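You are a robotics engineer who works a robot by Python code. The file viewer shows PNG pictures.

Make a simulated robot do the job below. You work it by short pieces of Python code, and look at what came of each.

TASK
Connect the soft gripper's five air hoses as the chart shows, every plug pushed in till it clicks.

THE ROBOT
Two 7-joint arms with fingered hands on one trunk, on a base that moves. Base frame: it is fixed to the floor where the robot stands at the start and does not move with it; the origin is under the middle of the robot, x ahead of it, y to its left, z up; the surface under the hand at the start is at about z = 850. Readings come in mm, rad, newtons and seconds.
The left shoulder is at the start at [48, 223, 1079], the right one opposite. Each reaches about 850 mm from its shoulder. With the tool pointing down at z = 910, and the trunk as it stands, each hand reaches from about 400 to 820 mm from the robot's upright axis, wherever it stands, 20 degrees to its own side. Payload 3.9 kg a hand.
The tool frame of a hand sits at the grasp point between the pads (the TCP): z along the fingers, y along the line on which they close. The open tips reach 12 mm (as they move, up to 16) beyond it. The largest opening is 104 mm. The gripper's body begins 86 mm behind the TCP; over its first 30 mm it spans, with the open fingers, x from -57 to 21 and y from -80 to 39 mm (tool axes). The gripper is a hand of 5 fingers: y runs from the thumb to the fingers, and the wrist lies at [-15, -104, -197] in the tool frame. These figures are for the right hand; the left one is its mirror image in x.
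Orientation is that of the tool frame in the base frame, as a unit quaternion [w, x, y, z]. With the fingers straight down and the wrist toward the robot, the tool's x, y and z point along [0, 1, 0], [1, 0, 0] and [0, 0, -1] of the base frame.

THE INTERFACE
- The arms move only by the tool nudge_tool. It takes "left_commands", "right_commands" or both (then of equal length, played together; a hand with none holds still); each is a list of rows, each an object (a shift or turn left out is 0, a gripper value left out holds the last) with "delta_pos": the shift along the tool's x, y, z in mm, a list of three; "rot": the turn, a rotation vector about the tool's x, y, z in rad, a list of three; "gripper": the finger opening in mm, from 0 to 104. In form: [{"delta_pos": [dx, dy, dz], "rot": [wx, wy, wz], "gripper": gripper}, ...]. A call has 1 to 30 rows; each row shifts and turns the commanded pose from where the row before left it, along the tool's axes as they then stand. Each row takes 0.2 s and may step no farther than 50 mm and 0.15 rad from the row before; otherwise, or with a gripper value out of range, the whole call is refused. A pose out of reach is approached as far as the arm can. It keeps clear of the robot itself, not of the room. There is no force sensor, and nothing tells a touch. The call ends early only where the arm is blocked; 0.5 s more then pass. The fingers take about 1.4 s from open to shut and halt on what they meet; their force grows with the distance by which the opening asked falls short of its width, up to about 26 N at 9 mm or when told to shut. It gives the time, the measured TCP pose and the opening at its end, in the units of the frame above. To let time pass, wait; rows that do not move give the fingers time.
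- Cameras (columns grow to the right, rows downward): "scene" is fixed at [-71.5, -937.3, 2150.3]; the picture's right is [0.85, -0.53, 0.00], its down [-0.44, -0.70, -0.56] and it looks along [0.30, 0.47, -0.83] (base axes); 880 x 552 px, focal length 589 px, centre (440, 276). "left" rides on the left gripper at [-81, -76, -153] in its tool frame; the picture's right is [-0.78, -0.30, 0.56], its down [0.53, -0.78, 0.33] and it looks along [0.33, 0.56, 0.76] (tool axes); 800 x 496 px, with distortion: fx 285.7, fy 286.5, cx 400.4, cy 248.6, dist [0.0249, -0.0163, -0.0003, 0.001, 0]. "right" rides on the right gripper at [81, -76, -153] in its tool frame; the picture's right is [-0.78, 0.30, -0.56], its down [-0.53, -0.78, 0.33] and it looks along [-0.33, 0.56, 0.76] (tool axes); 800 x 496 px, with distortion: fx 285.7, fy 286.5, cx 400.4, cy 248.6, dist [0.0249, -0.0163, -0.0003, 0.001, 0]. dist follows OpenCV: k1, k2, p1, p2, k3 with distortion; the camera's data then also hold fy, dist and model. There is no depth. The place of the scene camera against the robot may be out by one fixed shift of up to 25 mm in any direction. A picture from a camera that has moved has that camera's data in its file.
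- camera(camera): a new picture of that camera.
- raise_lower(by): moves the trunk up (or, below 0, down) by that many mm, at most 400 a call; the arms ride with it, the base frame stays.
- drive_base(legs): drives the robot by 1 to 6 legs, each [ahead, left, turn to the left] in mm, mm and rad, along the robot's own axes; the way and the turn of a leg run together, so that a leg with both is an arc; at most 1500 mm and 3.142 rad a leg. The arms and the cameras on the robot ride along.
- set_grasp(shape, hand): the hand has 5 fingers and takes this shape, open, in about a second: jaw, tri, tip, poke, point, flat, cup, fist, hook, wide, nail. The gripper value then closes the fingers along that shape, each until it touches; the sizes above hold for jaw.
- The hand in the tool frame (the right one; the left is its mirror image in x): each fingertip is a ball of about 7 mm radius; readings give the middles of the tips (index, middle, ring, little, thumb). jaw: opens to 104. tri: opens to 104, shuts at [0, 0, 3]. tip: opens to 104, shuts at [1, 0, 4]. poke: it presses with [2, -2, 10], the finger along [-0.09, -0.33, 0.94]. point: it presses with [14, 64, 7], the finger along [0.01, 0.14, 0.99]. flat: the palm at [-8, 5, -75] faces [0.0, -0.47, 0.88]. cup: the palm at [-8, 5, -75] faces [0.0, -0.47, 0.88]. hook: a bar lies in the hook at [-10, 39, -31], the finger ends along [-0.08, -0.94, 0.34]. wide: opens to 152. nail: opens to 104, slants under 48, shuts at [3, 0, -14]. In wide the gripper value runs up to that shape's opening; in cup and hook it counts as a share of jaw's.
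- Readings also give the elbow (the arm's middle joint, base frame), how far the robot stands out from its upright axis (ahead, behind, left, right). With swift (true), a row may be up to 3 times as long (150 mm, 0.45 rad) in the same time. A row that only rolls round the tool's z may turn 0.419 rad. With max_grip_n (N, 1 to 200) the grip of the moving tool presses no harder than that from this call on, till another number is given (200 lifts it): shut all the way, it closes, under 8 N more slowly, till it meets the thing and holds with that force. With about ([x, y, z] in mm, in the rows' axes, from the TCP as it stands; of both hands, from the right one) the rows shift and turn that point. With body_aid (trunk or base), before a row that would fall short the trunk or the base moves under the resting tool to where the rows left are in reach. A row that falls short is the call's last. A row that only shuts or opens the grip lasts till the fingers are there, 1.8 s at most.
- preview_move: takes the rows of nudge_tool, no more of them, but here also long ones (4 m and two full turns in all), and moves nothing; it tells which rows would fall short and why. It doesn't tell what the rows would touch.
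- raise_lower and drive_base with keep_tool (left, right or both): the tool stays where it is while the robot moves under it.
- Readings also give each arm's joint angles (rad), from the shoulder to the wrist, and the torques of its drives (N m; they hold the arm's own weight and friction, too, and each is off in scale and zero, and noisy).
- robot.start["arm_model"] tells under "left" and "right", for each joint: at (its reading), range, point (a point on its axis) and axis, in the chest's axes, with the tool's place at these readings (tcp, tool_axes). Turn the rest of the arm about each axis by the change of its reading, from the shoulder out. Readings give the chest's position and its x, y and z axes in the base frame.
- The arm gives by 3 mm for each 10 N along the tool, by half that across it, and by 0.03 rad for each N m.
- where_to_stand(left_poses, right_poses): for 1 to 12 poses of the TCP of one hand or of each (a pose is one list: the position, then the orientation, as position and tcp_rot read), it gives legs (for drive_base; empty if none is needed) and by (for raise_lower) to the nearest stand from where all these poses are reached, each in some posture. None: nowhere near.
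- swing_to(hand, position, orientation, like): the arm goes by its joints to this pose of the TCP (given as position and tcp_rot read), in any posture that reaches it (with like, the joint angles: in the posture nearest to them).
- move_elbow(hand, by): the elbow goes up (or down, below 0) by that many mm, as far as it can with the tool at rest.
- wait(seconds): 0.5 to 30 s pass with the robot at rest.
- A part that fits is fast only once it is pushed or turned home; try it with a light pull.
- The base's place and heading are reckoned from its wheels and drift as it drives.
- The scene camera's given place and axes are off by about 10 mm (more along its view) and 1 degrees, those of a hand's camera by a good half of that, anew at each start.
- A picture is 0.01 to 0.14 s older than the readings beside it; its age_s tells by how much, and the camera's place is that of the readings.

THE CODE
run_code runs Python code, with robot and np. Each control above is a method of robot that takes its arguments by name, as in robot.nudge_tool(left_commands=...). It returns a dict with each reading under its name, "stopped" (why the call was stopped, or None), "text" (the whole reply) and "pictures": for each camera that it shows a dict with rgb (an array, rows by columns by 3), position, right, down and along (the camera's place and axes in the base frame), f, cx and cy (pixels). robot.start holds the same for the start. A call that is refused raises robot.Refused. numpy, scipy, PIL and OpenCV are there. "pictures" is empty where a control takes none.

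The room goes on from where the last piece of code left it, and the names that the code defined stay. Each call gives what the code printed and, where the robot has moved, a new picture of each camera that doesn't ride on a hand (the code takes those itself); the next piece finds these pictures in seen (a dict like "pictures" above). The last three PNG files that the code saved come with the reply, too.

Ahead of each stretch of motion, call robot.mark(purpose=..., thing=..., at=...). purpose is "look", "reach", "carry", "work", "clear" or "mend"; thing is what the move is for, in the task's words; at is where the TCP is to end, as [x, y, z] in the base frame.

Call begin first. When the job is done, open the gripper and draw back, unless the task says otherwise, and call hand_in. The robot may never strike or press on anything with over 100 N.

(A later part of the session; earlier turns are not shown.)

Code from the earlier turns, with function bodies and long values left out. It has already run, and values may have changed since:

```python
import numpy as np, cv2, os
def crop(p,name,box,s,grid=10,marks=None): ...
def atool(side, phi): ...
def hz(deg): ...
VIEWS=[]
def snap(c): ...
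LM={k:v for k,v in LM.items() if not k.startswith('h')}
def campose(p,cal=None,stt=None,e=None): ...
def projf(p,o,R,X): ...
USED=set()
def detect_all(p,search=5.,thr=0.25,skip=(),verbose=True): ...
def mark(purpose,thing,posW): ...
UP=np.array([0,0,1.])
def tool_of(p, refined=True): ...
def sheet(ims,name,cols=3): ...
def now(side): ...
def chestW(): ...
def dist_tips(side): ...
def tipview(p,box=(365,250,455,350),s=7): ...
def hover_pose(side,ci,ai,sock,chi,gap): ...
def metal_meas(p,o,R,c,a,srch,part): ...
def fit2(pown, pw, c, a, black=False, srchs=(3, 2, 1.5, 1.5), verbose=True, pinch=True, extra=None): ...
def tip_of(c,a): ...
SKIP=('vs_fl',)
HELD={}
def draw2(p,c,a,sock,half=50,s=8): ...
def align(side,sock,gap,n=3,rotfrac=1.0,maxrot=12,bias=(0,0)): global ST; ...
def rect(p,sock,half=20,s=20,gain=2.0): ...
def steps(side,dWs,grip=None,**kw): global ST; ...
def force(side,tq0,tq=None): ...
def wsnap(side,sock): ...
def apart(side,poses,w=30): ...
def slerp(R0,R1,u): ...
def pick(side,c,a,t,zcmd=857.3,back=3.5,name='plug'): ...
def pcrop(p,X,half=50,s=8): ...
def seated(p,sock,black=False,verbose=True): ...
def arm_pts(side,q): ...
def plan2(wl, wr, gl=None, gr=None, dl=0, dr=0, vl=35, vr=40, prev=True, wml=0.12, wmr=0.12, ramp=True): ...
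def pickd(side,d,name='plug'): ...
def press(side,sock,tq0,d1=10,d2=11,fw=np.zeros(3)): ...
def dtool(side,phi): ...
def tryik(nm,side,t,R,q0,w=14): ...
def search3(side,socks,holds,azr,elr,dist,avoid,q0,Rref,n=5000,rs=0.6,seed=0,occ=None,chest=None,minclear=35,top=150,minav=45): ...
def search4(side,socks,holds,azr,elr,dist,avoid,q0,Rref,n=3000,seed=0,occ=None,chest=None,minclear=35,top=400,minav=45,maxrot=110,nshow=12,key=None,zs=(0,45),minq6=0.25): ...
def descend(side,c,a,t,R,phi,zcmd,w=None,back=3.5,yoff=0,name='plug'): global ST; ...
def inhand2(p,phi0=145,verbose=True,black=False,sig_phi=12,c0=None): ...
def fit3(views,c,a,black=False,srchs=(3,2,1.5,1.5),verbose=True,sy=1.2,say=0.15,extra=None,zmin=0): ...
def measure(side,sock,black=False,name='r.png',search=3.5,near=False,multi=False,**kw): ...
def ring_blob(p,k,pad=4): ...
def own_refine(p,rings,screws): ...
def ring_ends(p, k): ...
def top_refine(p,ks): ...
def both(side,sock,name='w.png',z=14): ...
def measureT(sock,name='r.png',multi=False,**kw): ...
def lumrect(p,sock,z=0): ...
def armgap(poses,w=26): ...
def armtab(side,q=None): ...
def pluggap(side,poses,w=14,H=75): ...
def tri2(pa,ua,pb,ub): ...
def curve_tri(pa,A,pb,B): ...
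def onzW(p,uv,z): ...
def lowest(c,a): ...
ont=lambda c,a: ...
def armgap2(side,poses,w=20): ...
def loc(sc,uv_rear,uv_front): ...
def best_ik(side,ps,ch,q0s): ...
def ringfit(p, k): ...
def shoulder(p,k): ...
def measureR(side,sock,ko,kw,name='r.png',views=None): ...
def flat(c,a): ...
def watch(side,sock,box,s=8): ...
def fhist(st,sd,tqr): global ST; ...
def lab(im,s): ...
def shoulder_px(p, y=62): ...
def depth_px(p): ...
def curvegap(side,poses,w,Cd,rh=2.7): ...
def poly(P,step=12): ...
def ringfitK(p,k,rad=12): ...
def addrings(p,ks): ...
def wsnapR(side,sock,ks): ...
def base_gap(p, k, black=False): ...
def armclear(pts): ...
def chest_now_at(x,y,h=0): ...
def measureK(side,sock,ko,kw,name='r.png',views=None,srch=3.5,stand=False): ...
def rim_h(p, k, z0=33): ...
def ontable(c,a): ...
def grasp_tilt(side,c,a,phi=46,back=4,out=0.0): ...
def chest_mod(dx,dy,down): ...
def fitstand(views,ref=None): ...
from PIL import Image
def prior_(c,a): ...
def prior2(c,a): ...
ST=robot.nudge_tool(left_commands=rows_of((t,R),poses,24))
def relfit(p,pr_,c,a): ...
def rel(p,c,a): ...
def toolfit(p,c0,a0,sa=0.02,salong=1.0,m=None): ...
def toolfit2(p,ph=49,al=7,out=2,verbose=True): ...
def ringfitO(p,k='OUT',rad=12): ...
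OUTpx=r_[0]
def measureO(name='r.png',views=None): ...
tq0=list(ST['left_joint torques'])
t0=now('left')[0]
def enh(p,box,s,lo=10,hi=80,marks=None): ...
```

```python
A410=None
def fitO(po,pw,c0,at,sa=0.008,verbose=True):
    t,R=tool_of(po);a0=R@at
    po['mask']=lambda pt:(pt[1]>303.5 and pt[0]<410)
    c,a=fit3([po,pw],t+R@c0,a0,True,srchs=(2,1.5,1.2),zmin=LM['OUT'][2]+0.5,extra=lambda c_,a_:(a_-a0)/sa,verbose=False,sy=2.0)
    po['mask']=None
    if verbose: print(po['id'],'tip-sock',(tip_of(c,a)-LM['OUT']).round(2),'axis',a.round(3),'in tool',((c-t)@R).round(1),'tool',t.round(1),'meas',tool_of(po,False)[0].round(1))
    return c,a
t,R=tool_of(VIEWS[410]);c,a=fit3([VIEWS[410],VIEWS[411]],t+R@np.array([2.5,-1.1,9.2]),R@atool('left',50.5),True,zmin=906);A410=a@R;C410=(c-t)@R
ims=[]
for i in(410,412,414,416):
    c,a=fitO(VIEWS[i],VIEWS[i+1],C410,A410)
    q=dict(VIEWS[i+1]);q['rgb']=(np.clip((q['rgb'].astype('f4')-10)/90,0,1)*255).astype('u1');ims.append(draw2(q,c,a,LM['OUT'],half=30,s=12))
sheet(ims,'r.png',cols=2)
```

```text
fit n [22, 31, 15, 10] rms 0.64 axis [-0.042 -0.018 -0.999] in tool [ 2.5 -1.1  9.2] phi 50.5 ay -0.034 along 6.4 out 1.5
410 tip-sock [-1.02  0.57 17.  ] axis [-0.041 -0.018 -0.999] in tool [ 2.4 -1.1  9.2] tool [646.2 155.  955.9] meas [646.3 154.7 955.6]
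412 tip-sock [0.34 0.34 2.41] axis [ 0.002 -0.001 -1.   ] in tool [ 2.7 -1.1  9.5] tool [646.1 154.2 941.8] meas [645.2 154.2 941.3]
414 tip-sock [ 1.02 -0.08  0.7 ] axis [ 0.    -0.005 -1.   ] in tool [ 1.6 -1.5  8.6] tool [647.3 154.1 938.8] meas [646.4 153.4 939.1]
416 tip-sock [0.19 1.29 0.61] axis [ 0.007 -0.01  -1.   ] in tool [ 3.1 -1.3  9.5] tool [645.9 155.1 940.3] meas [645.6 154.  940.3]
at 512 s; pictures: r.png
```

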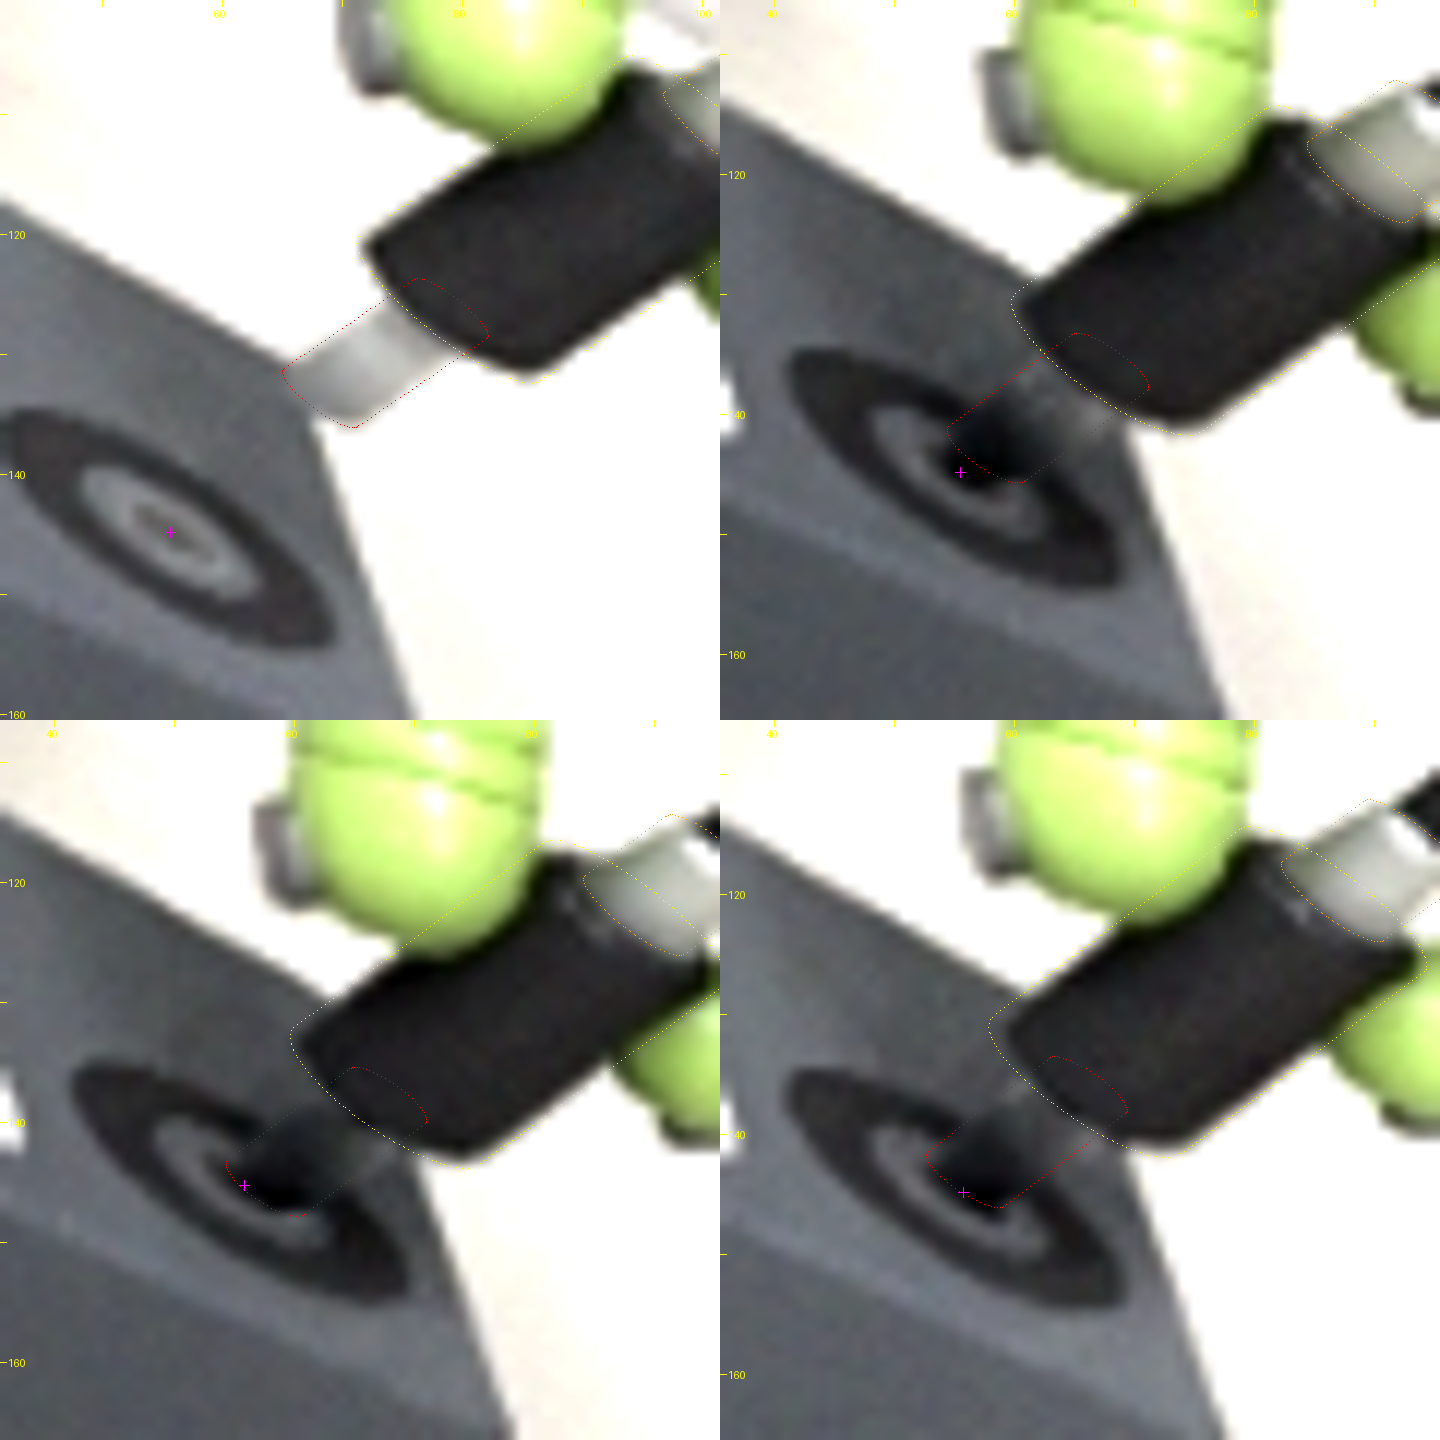

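```python
def measO():
    po,pw=snap('left'),snap('right');po['e']=HELD['views'][0]['e'].copy();pw['e']=HELD['views'][1]['e'].copy()
    detect_all(po,3.5,skip=SKIP+('OUT','gs_nr','gs_fl','gs_nl','gs_fr'),verbose=False);addrings(po,['IN','A','B'])
    detect_all(pw,2.5,skip=SKIP+('OUT',),verbose=False);r_=ringfitO(pw);pw['obs']['OUT']=r_[0] if r_ and r_[1]>50 else OUTpx;addrings(pw,['B','C','D','IN'])
    HELD['views']=(po,pw);c,a=fitO(po,pw,C410,A410);print('D',dist_tips('left'))
    q=dict(pw);q['rgb']=(np.clip((q['rgb'].astype('f4')-10)/90,0,1)*255).astype('u1')
    sheet([draw2(q,c,a,LM['OUT'],half=35,s=10),draw2(po,c,a,LM['OUT'],half=35,s=10)],'r.png');return c,a
steps('left',[[-0.2,-0.6,1.5],[-0.5,-1.3,0],[0,0,-1.0]]);print(force('left',tq0))
c,a=measO()
```

```text
left t 513.2 posW [643.1 153.2 942.6] w 6.3 tips [-1.3, 10.7, 4.0] [0.3, -11.0, 2.9] q [ 1.11  1.1  -1.51  1.44  2.38 -0.61 -0.38] elbow [317.9, 389.1, 1193.6] stopped None
  asked [-0.7 -1.9  0.5] moved [-1.91 -0.03  1.15] turn [ 4. -2. -1.] tq [12.49, 5.04, 6.7, 0.84, 0.5, 0.54, -0.08]
(array([ 2.2, -1.3, -1.8]), -0.3)
  view 418 n 5 res [0.1 0.5 0.1 1.1 1.1] e [1.  0.6 0.3] [ 0.13 -0.59  0.45]
  view 419 n 6 res [1.1 0.6 0.7 0.2 0.5 1.3] e [ 1.6 -0.4  0.5] [ 0.96 -0.95 -0.85]
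418 tip-sock [-0.06 -0.84  1.89] axis [ 0.041 -0.008 -0.999] in tool [ 2.9 -0.7  9.7] tool [644.3 153.3 941.6] meas [643.7 154.  941.5]
D 21.8
at 513 s; pictures: scene, r.png
```

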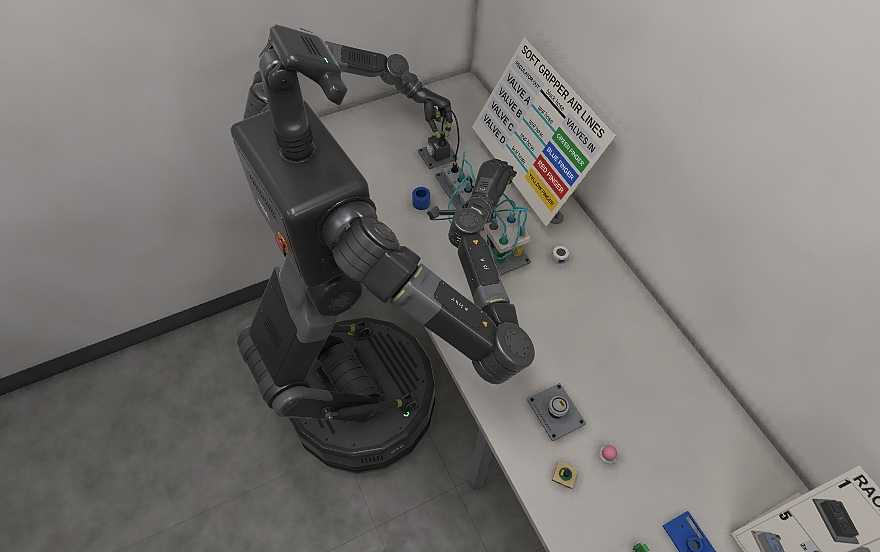

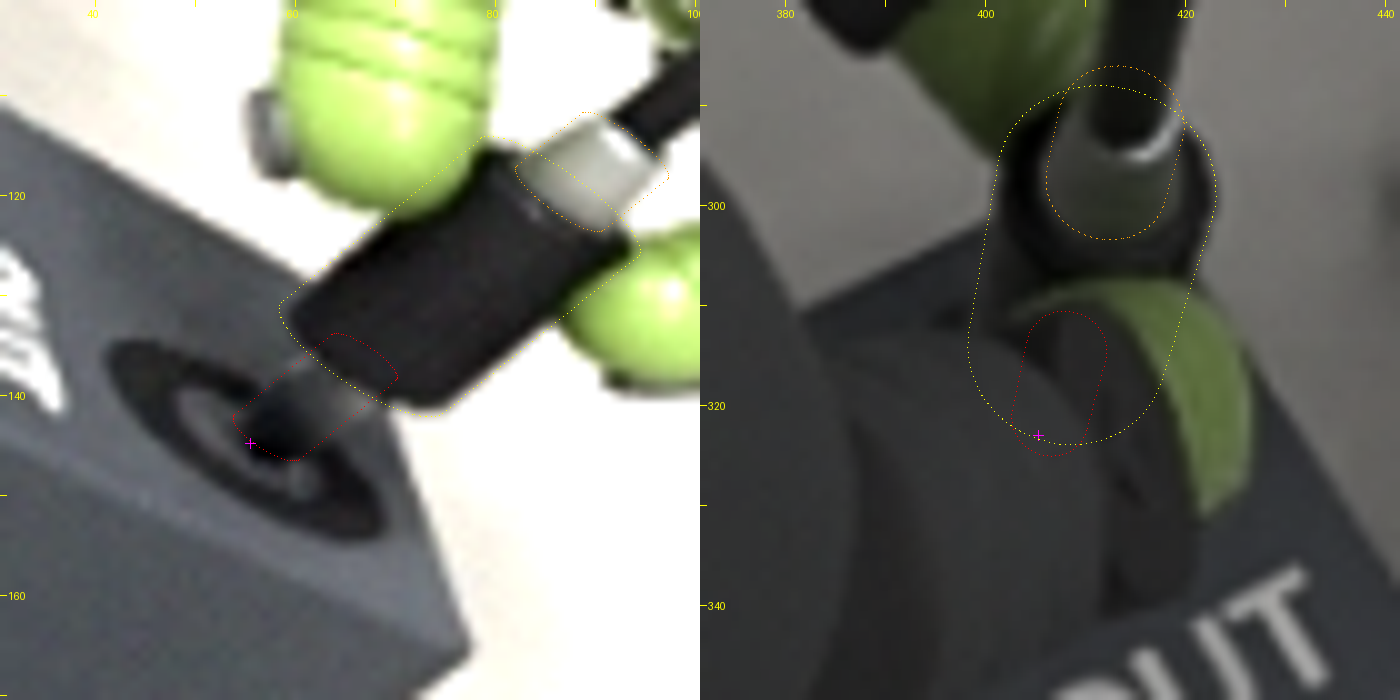

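```python
tq0=list(ST['left_joint torques'])
mark('work','black hose plug into REGULATOR OUT',now('left')[0]+[0,0,-14])
steps('left',[[-0.3,0.1,-2],[-0.1,0.1,-2],[0,0,-2]]);print(force('left',tq0))
c,a=measO()
```

```text
left t 514.3 posW [643.5 154.1 936.5] w 5.7 tips [-1.3, 10.7, 4.0] [-0.5, -11.4, 2.9] q [ 1.1   1.09 -1.5   1.43  2.38 -0.61 -0.39] elbow [321.7, 391.2, 1193.3] stopped None
  asked [-0.4  0.2 -6. ] moved [-0.66 -1.87 -4.71] turn [-1. -2. -1.] tq [11.31, 4.05, 5.65, 0.47, 0.21, 0.32, -0.13]
(array([-1.4,  1.3,  3.6]), 2.6)
  view 420 n 6 res [0.3 0.7 0.1 1.8 0.4 1.7] e [ 0.2 -0.7  1.5] [-1.7  -0.37  0.  ]
  view 421 n 5 res [0.5 0.5 0.1 0.5 1.1] e [ 1.7 -0.7  1.1] [ 0.92 -0.78 -0.65]
420 tip-sock [-1.16 -1.16 -2.3 ] axis [ 0.011 -0.005 -1.   ] in tool [ 2.  -1.   9.7] tool [644.4 153.5 936.9] meas [643.1 152.1 936.8]
D 22.1
at 514 s; pictures: scene, r.png
```

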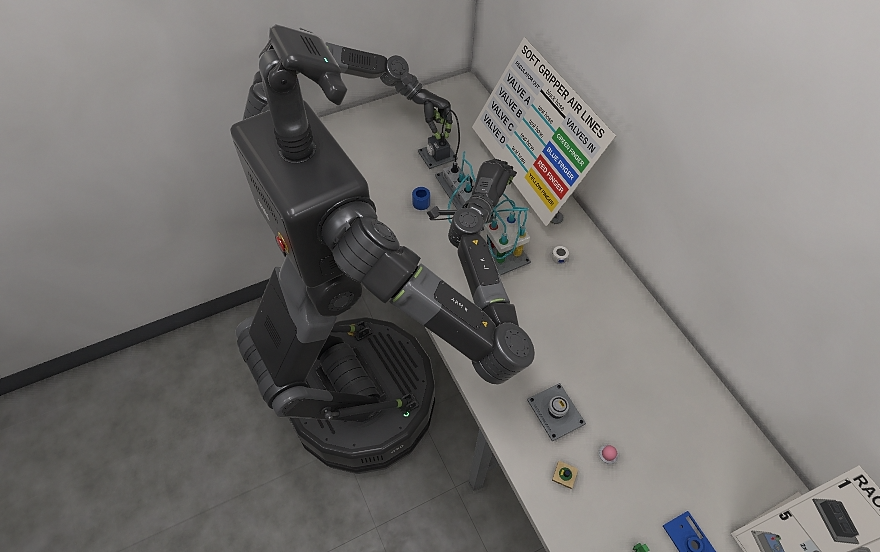

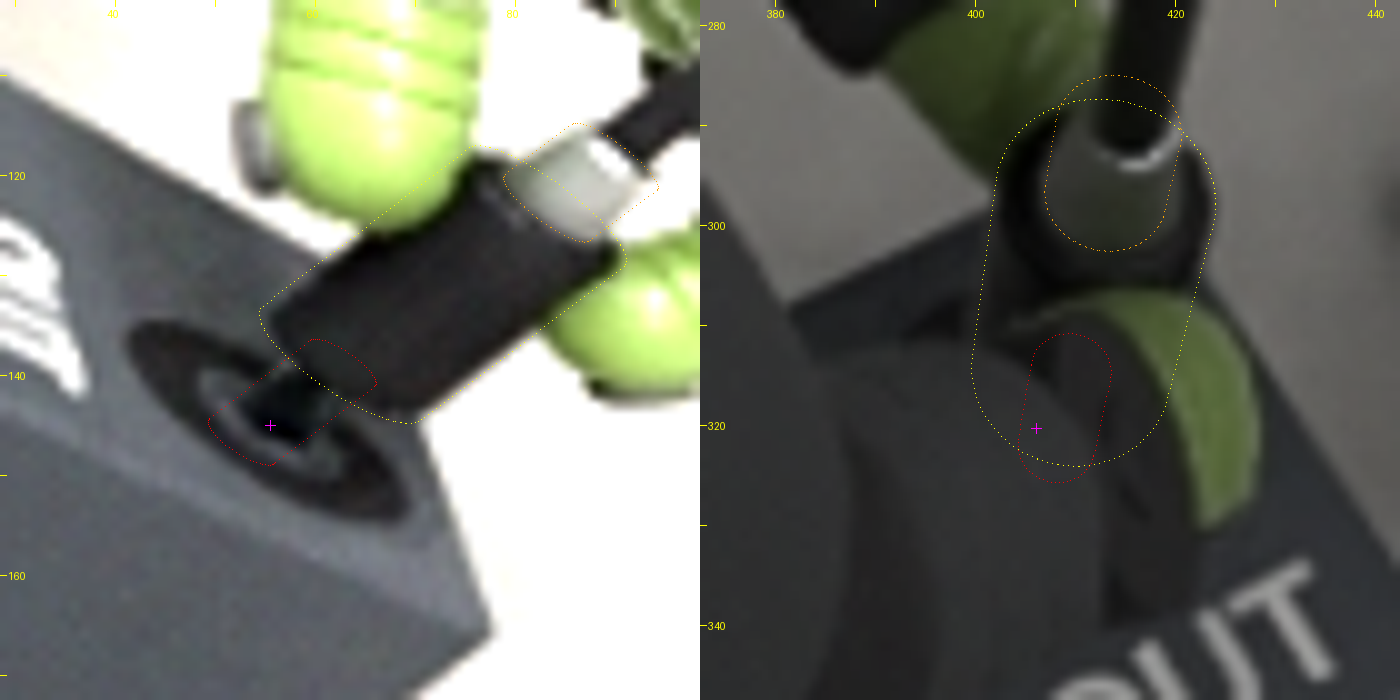

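```python
ims=[];box=(35,105,100,165)
def w_(): 
    pw=snap('right');ims.append(enh(pw,box,8,5,110));return pw
w_()
steps('left',[[-0.2,0.4,-3.5],[-0.2,0.4,-3.5],[-0.1,0.3,-3]],max_grip_n=18);print(force('left',tq0),dist_tips('left'))
pw=w_();po=snap('left');ims.append(tipview(po,(380,270,440,330),8));sheet(ims,'r.png')
```

```text
left t 515.2 posW [643.9 155.6 931.8] w 7.6 tips [-1.6, 11.4, 3.6] [-2.1, -11.4, 3.4] q [ 1.07  1.08 -1.48  1.41  2.4  -0.61 -0.42] elbow [321.3, 389.6, 1187.2] stopped None
  asked [ -0.5   1.1 -10. ] moved [ 1.98  2.58 -6.38] turn [-2. -4.  1.] tq [8.38, 4.39, 3.34, -0.21, -0.45, 0.12, -0.33]
(array([-0.5,  0.7,  8.8]), 8.4) 22.8
at 515 s; pictures: scene, r.png
```

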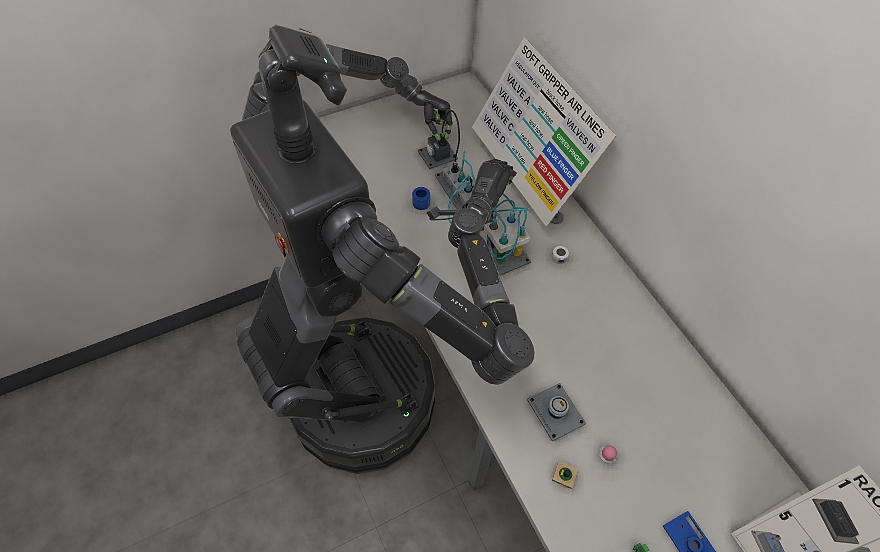

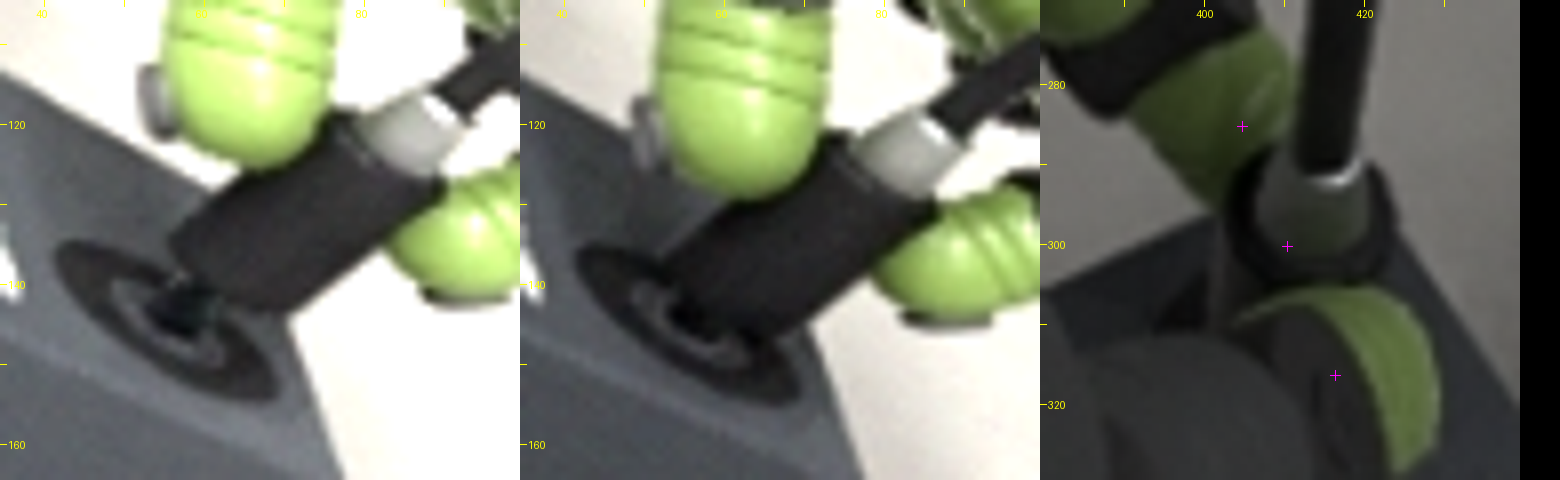

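```python
steps('left',[[-0.2,0.2,-4],[-0.2,0.2,-4],[-0.1,0.1,-3],[0,0,-2]],max_grip_n=21);print(force('left',tq0),dist_tips('left'))
pw=w_();po=snap('left');ims.append(tipview(po,(380,270,440,330),8));sheet(ims[1:],'r.png',cols=2)
pw['e']=HELD['views'][1]['e'].copy();print(rim_h(pw,'OUT'),rim_h(pw,'IN'))
```

```text
left t 516.4 posW [643.6 155.6 923.1] w 8.3 tips [-1.0, 10.8, 4.0] [-2.8, -10.8, 2.4] q [ 1.04  1.06 -1.46  1.38  2.42 -0.61 -0.46] elbow [325.7, 389.9, 1178.3] stopped None
  asked [ -0.5   0.5 -13. ] moved [ 1.03  0.22 -6.71] turn [-5. -4. -0.] tq [3.87, 4.62, -0.9, -1.85, -1.76, 0.22, -0.67]
(array([-1. , -0.1, 18.9]), 18.3) 21.7
(np.float64(33.9), np.float64(2.6)) (np.float64(34.0), np.float64(4.8))
at 516 s; pictures: scene, r.png
```

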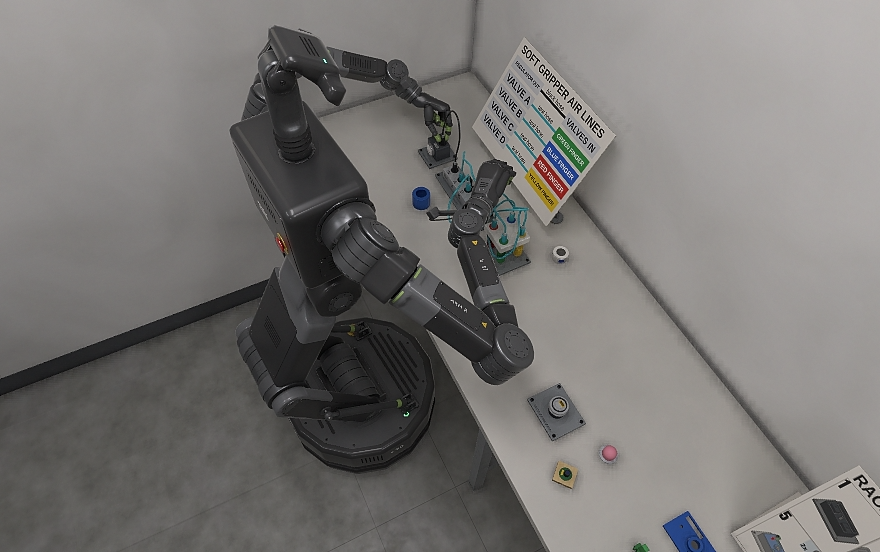

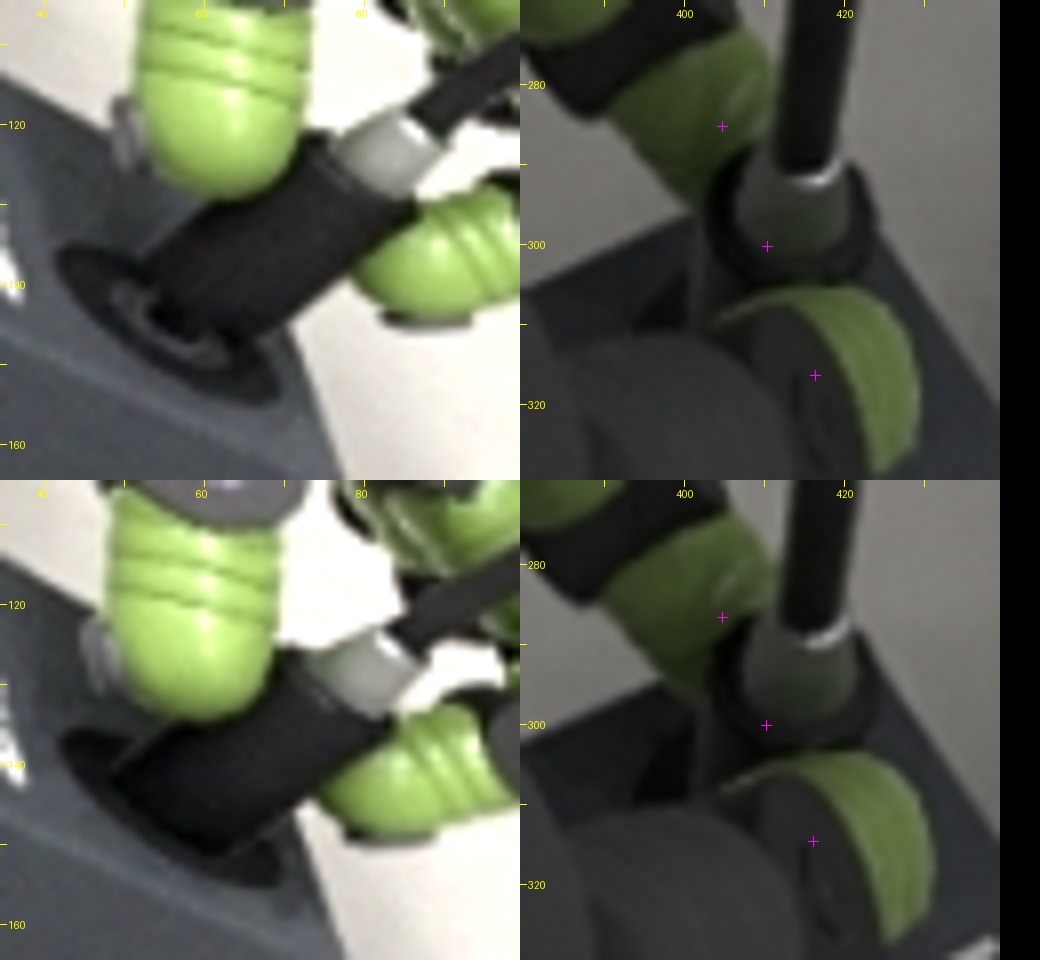

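```python
mark('work','black hose plug in REGULATOR OUT (light pull)',now('left')[0]+[0,0,2])
steps('left',[[0.3,-0.5,7],[0.3,-0.5,6],[0.2,-0.3,3.5],[0,0,2]],max_grip_n=18);print(force('left',tq0),dist_tips('left'))
pw=w_();po=snap('left');ims.append(tipview(po,(380,270,440,330),8));sheet(ims[3:],'r.png',cols=2)
pw['e']=HELD['views'][1]['e'].copy();print(rim_h(pw,'OUT'),rim_h(pw,'IN'))
```

```text
left t 517.7 posW [642.7 155.8 926.8] w 7.5 tips [-1.0, 11.5, 4.2] [-1.7, -11.1, 2.6] q [ 1.09  1.08 -1.51  1.41  2.4  -0.6  -0.43] elbow [322.6, 390.2, 1192.3] stopped None
  asked [ 0.8 -1.3 18.5] moved [-2.76 -1.99  3.57] turn [10. 13. -1.] tq [17.0, 5.68, 9.82, 1.68, 1.47, 0.41, 0.24]
(array([ 1. , -0.9, -9.4]), -8.6) 22.7
(np.float64(32.9), np.float64(1.9)) (np.float64(33.6), np.float64(5.5))
at 518 s; pictures: scene, r.png
```

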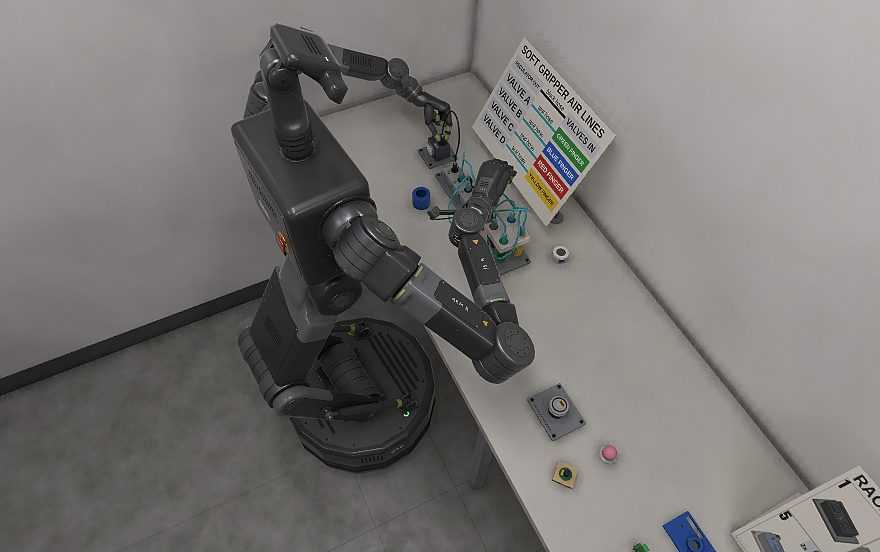

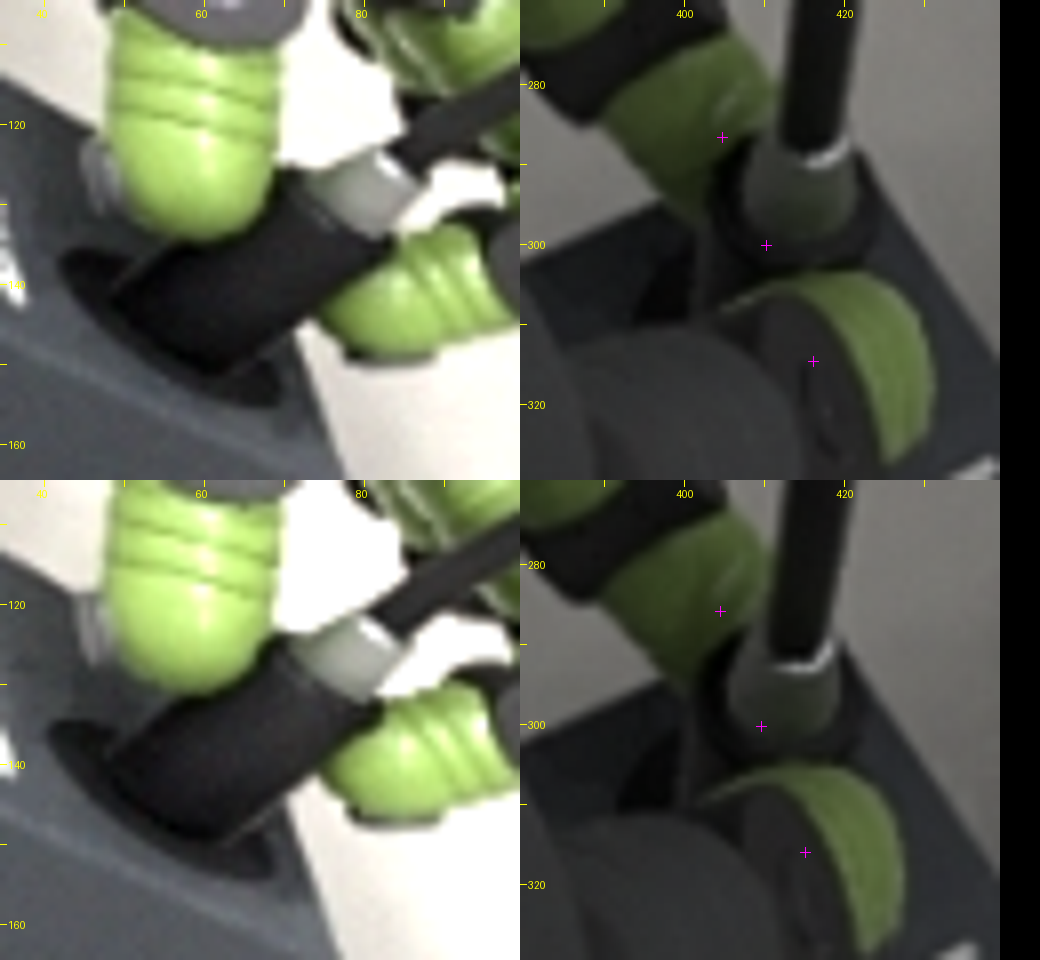

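```python
Rv=[q for q in VIEWS if q['cam']=='right'][-2:]
ims=[]
for q in Rv:
    q['e']=HELD['views'][1]['e'].copy();detect_all(q,3,skip=SKIP+('OUT',),verbose=False);addrings(q,['B','C','D','IN'])
    o,R=campose(q);P=LM['OUT'];az=np.arctan2(*(o-P)[1::-1]);u=np.array([-np.sin(az),np.cos(az),0]);f=np.array([np.cos(az),np.sin(az),0])
    xs=np.arange(-15,15,0.05);zs=np.arange(42,-8,-0.05);X=P+xs[None,:,None]*u+zs[:,None,None]*UP
    uv=projf(q,o,R,X.reshape(-1,3))[0].reshape(len(zs),len(xs),2).astype('f4');im=cv2.remap(q['rgb'],uv[...,0],uv[...,1],cv2.INTER_CUBIC)
    im=(np.clip((im.astype('f4')-5)/110,0,1)**0.7*255).astype('u1')
    for z in(0,25,33): im[int((42-z)/0.05),::6]=[255,0,255]
    ims.append(Image.fromarray(im));print(rim_h(q,'OUT'))
sheet(ims,'r.png')
```

```text
view 425 n 5 res [0.2 0.9 0.1 0.3 0.6] e [ 1.6 -0.   0.8] [ 0.79 -0.57 -0.27]
(np.float64(33.4), np.float64(3.0))
  view 427 n 5 res [0.5 0.7 0.1 0.6 0.4] e [ 2.  -0.2  1.3] [-0.75 -1.48  0.39]
(np.float64(32.9), np.float64(2.3))
at 518 s; pictures: r.png
```

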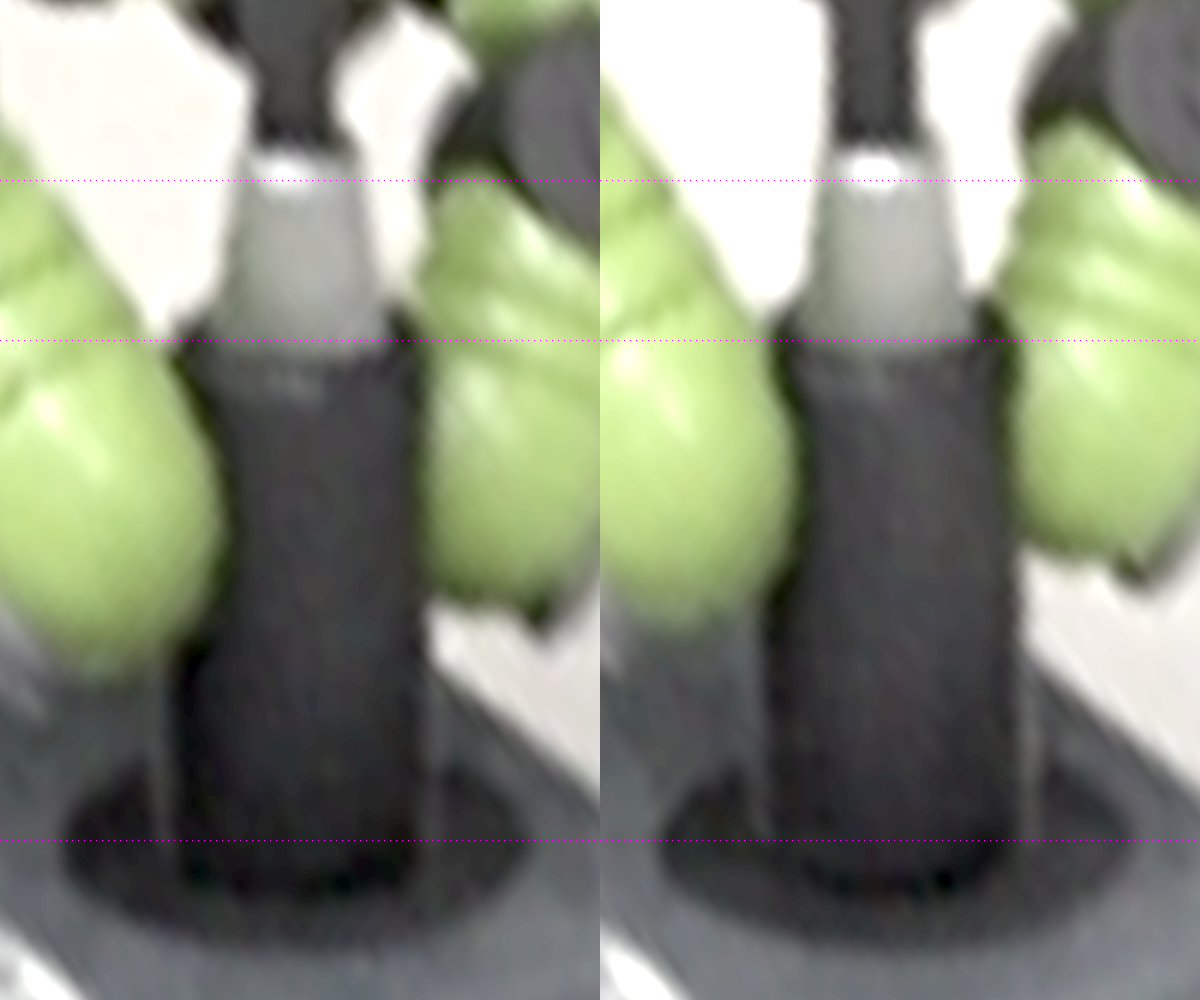

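```python
t,R=now('left');back=-hz(-108)
mark('clear','black hose plug in REGULATOR OUT',t+back*40+[0,0,28])
steps('left',[[0,0,-6.5],[0,0,0],[0,0,0],back*8+[0,0,4],back*18+[0,0,14],back*14+[0,0,16]],grip=[0,12,24,26,28,30])
USED.add('OUT')
po=snap('left');pw=snap('right');ps=snap('scene')
sheet([enh(pw,(20,90,120,250),6,5,130),enh(po,(400,230,560,390),6,5,130)],'r.png')
Image.fromarray(po['rgb']).resize((1600,992),Image.LANCZOS).save('l.png')
Image.fromarray(pw['rgb']).resize((1600,992),Image.LANCZOS).save('s.png')
```

```text
left t 520.0 posW [655.2 193.1 959.2] w 29.8 tips [-1.6, 21.8, 4.0] [0.4, -22.9, 3.2] q [ 1.12  1.1  -1.46  1.32  2.42 -0.74 -0.44] elbow [318.9, 393.1, 1200.8] stopped None
  asked [12.4 38.  27.5] moved [13.32 38.55 30.41] turn [-3. -4.  0.] tq [12.77, 4.41, 6.31, 0.29, 0.51, 0.39, -0.04]
at 520 s; pictures: scene, r.png, l.png, s.png
```

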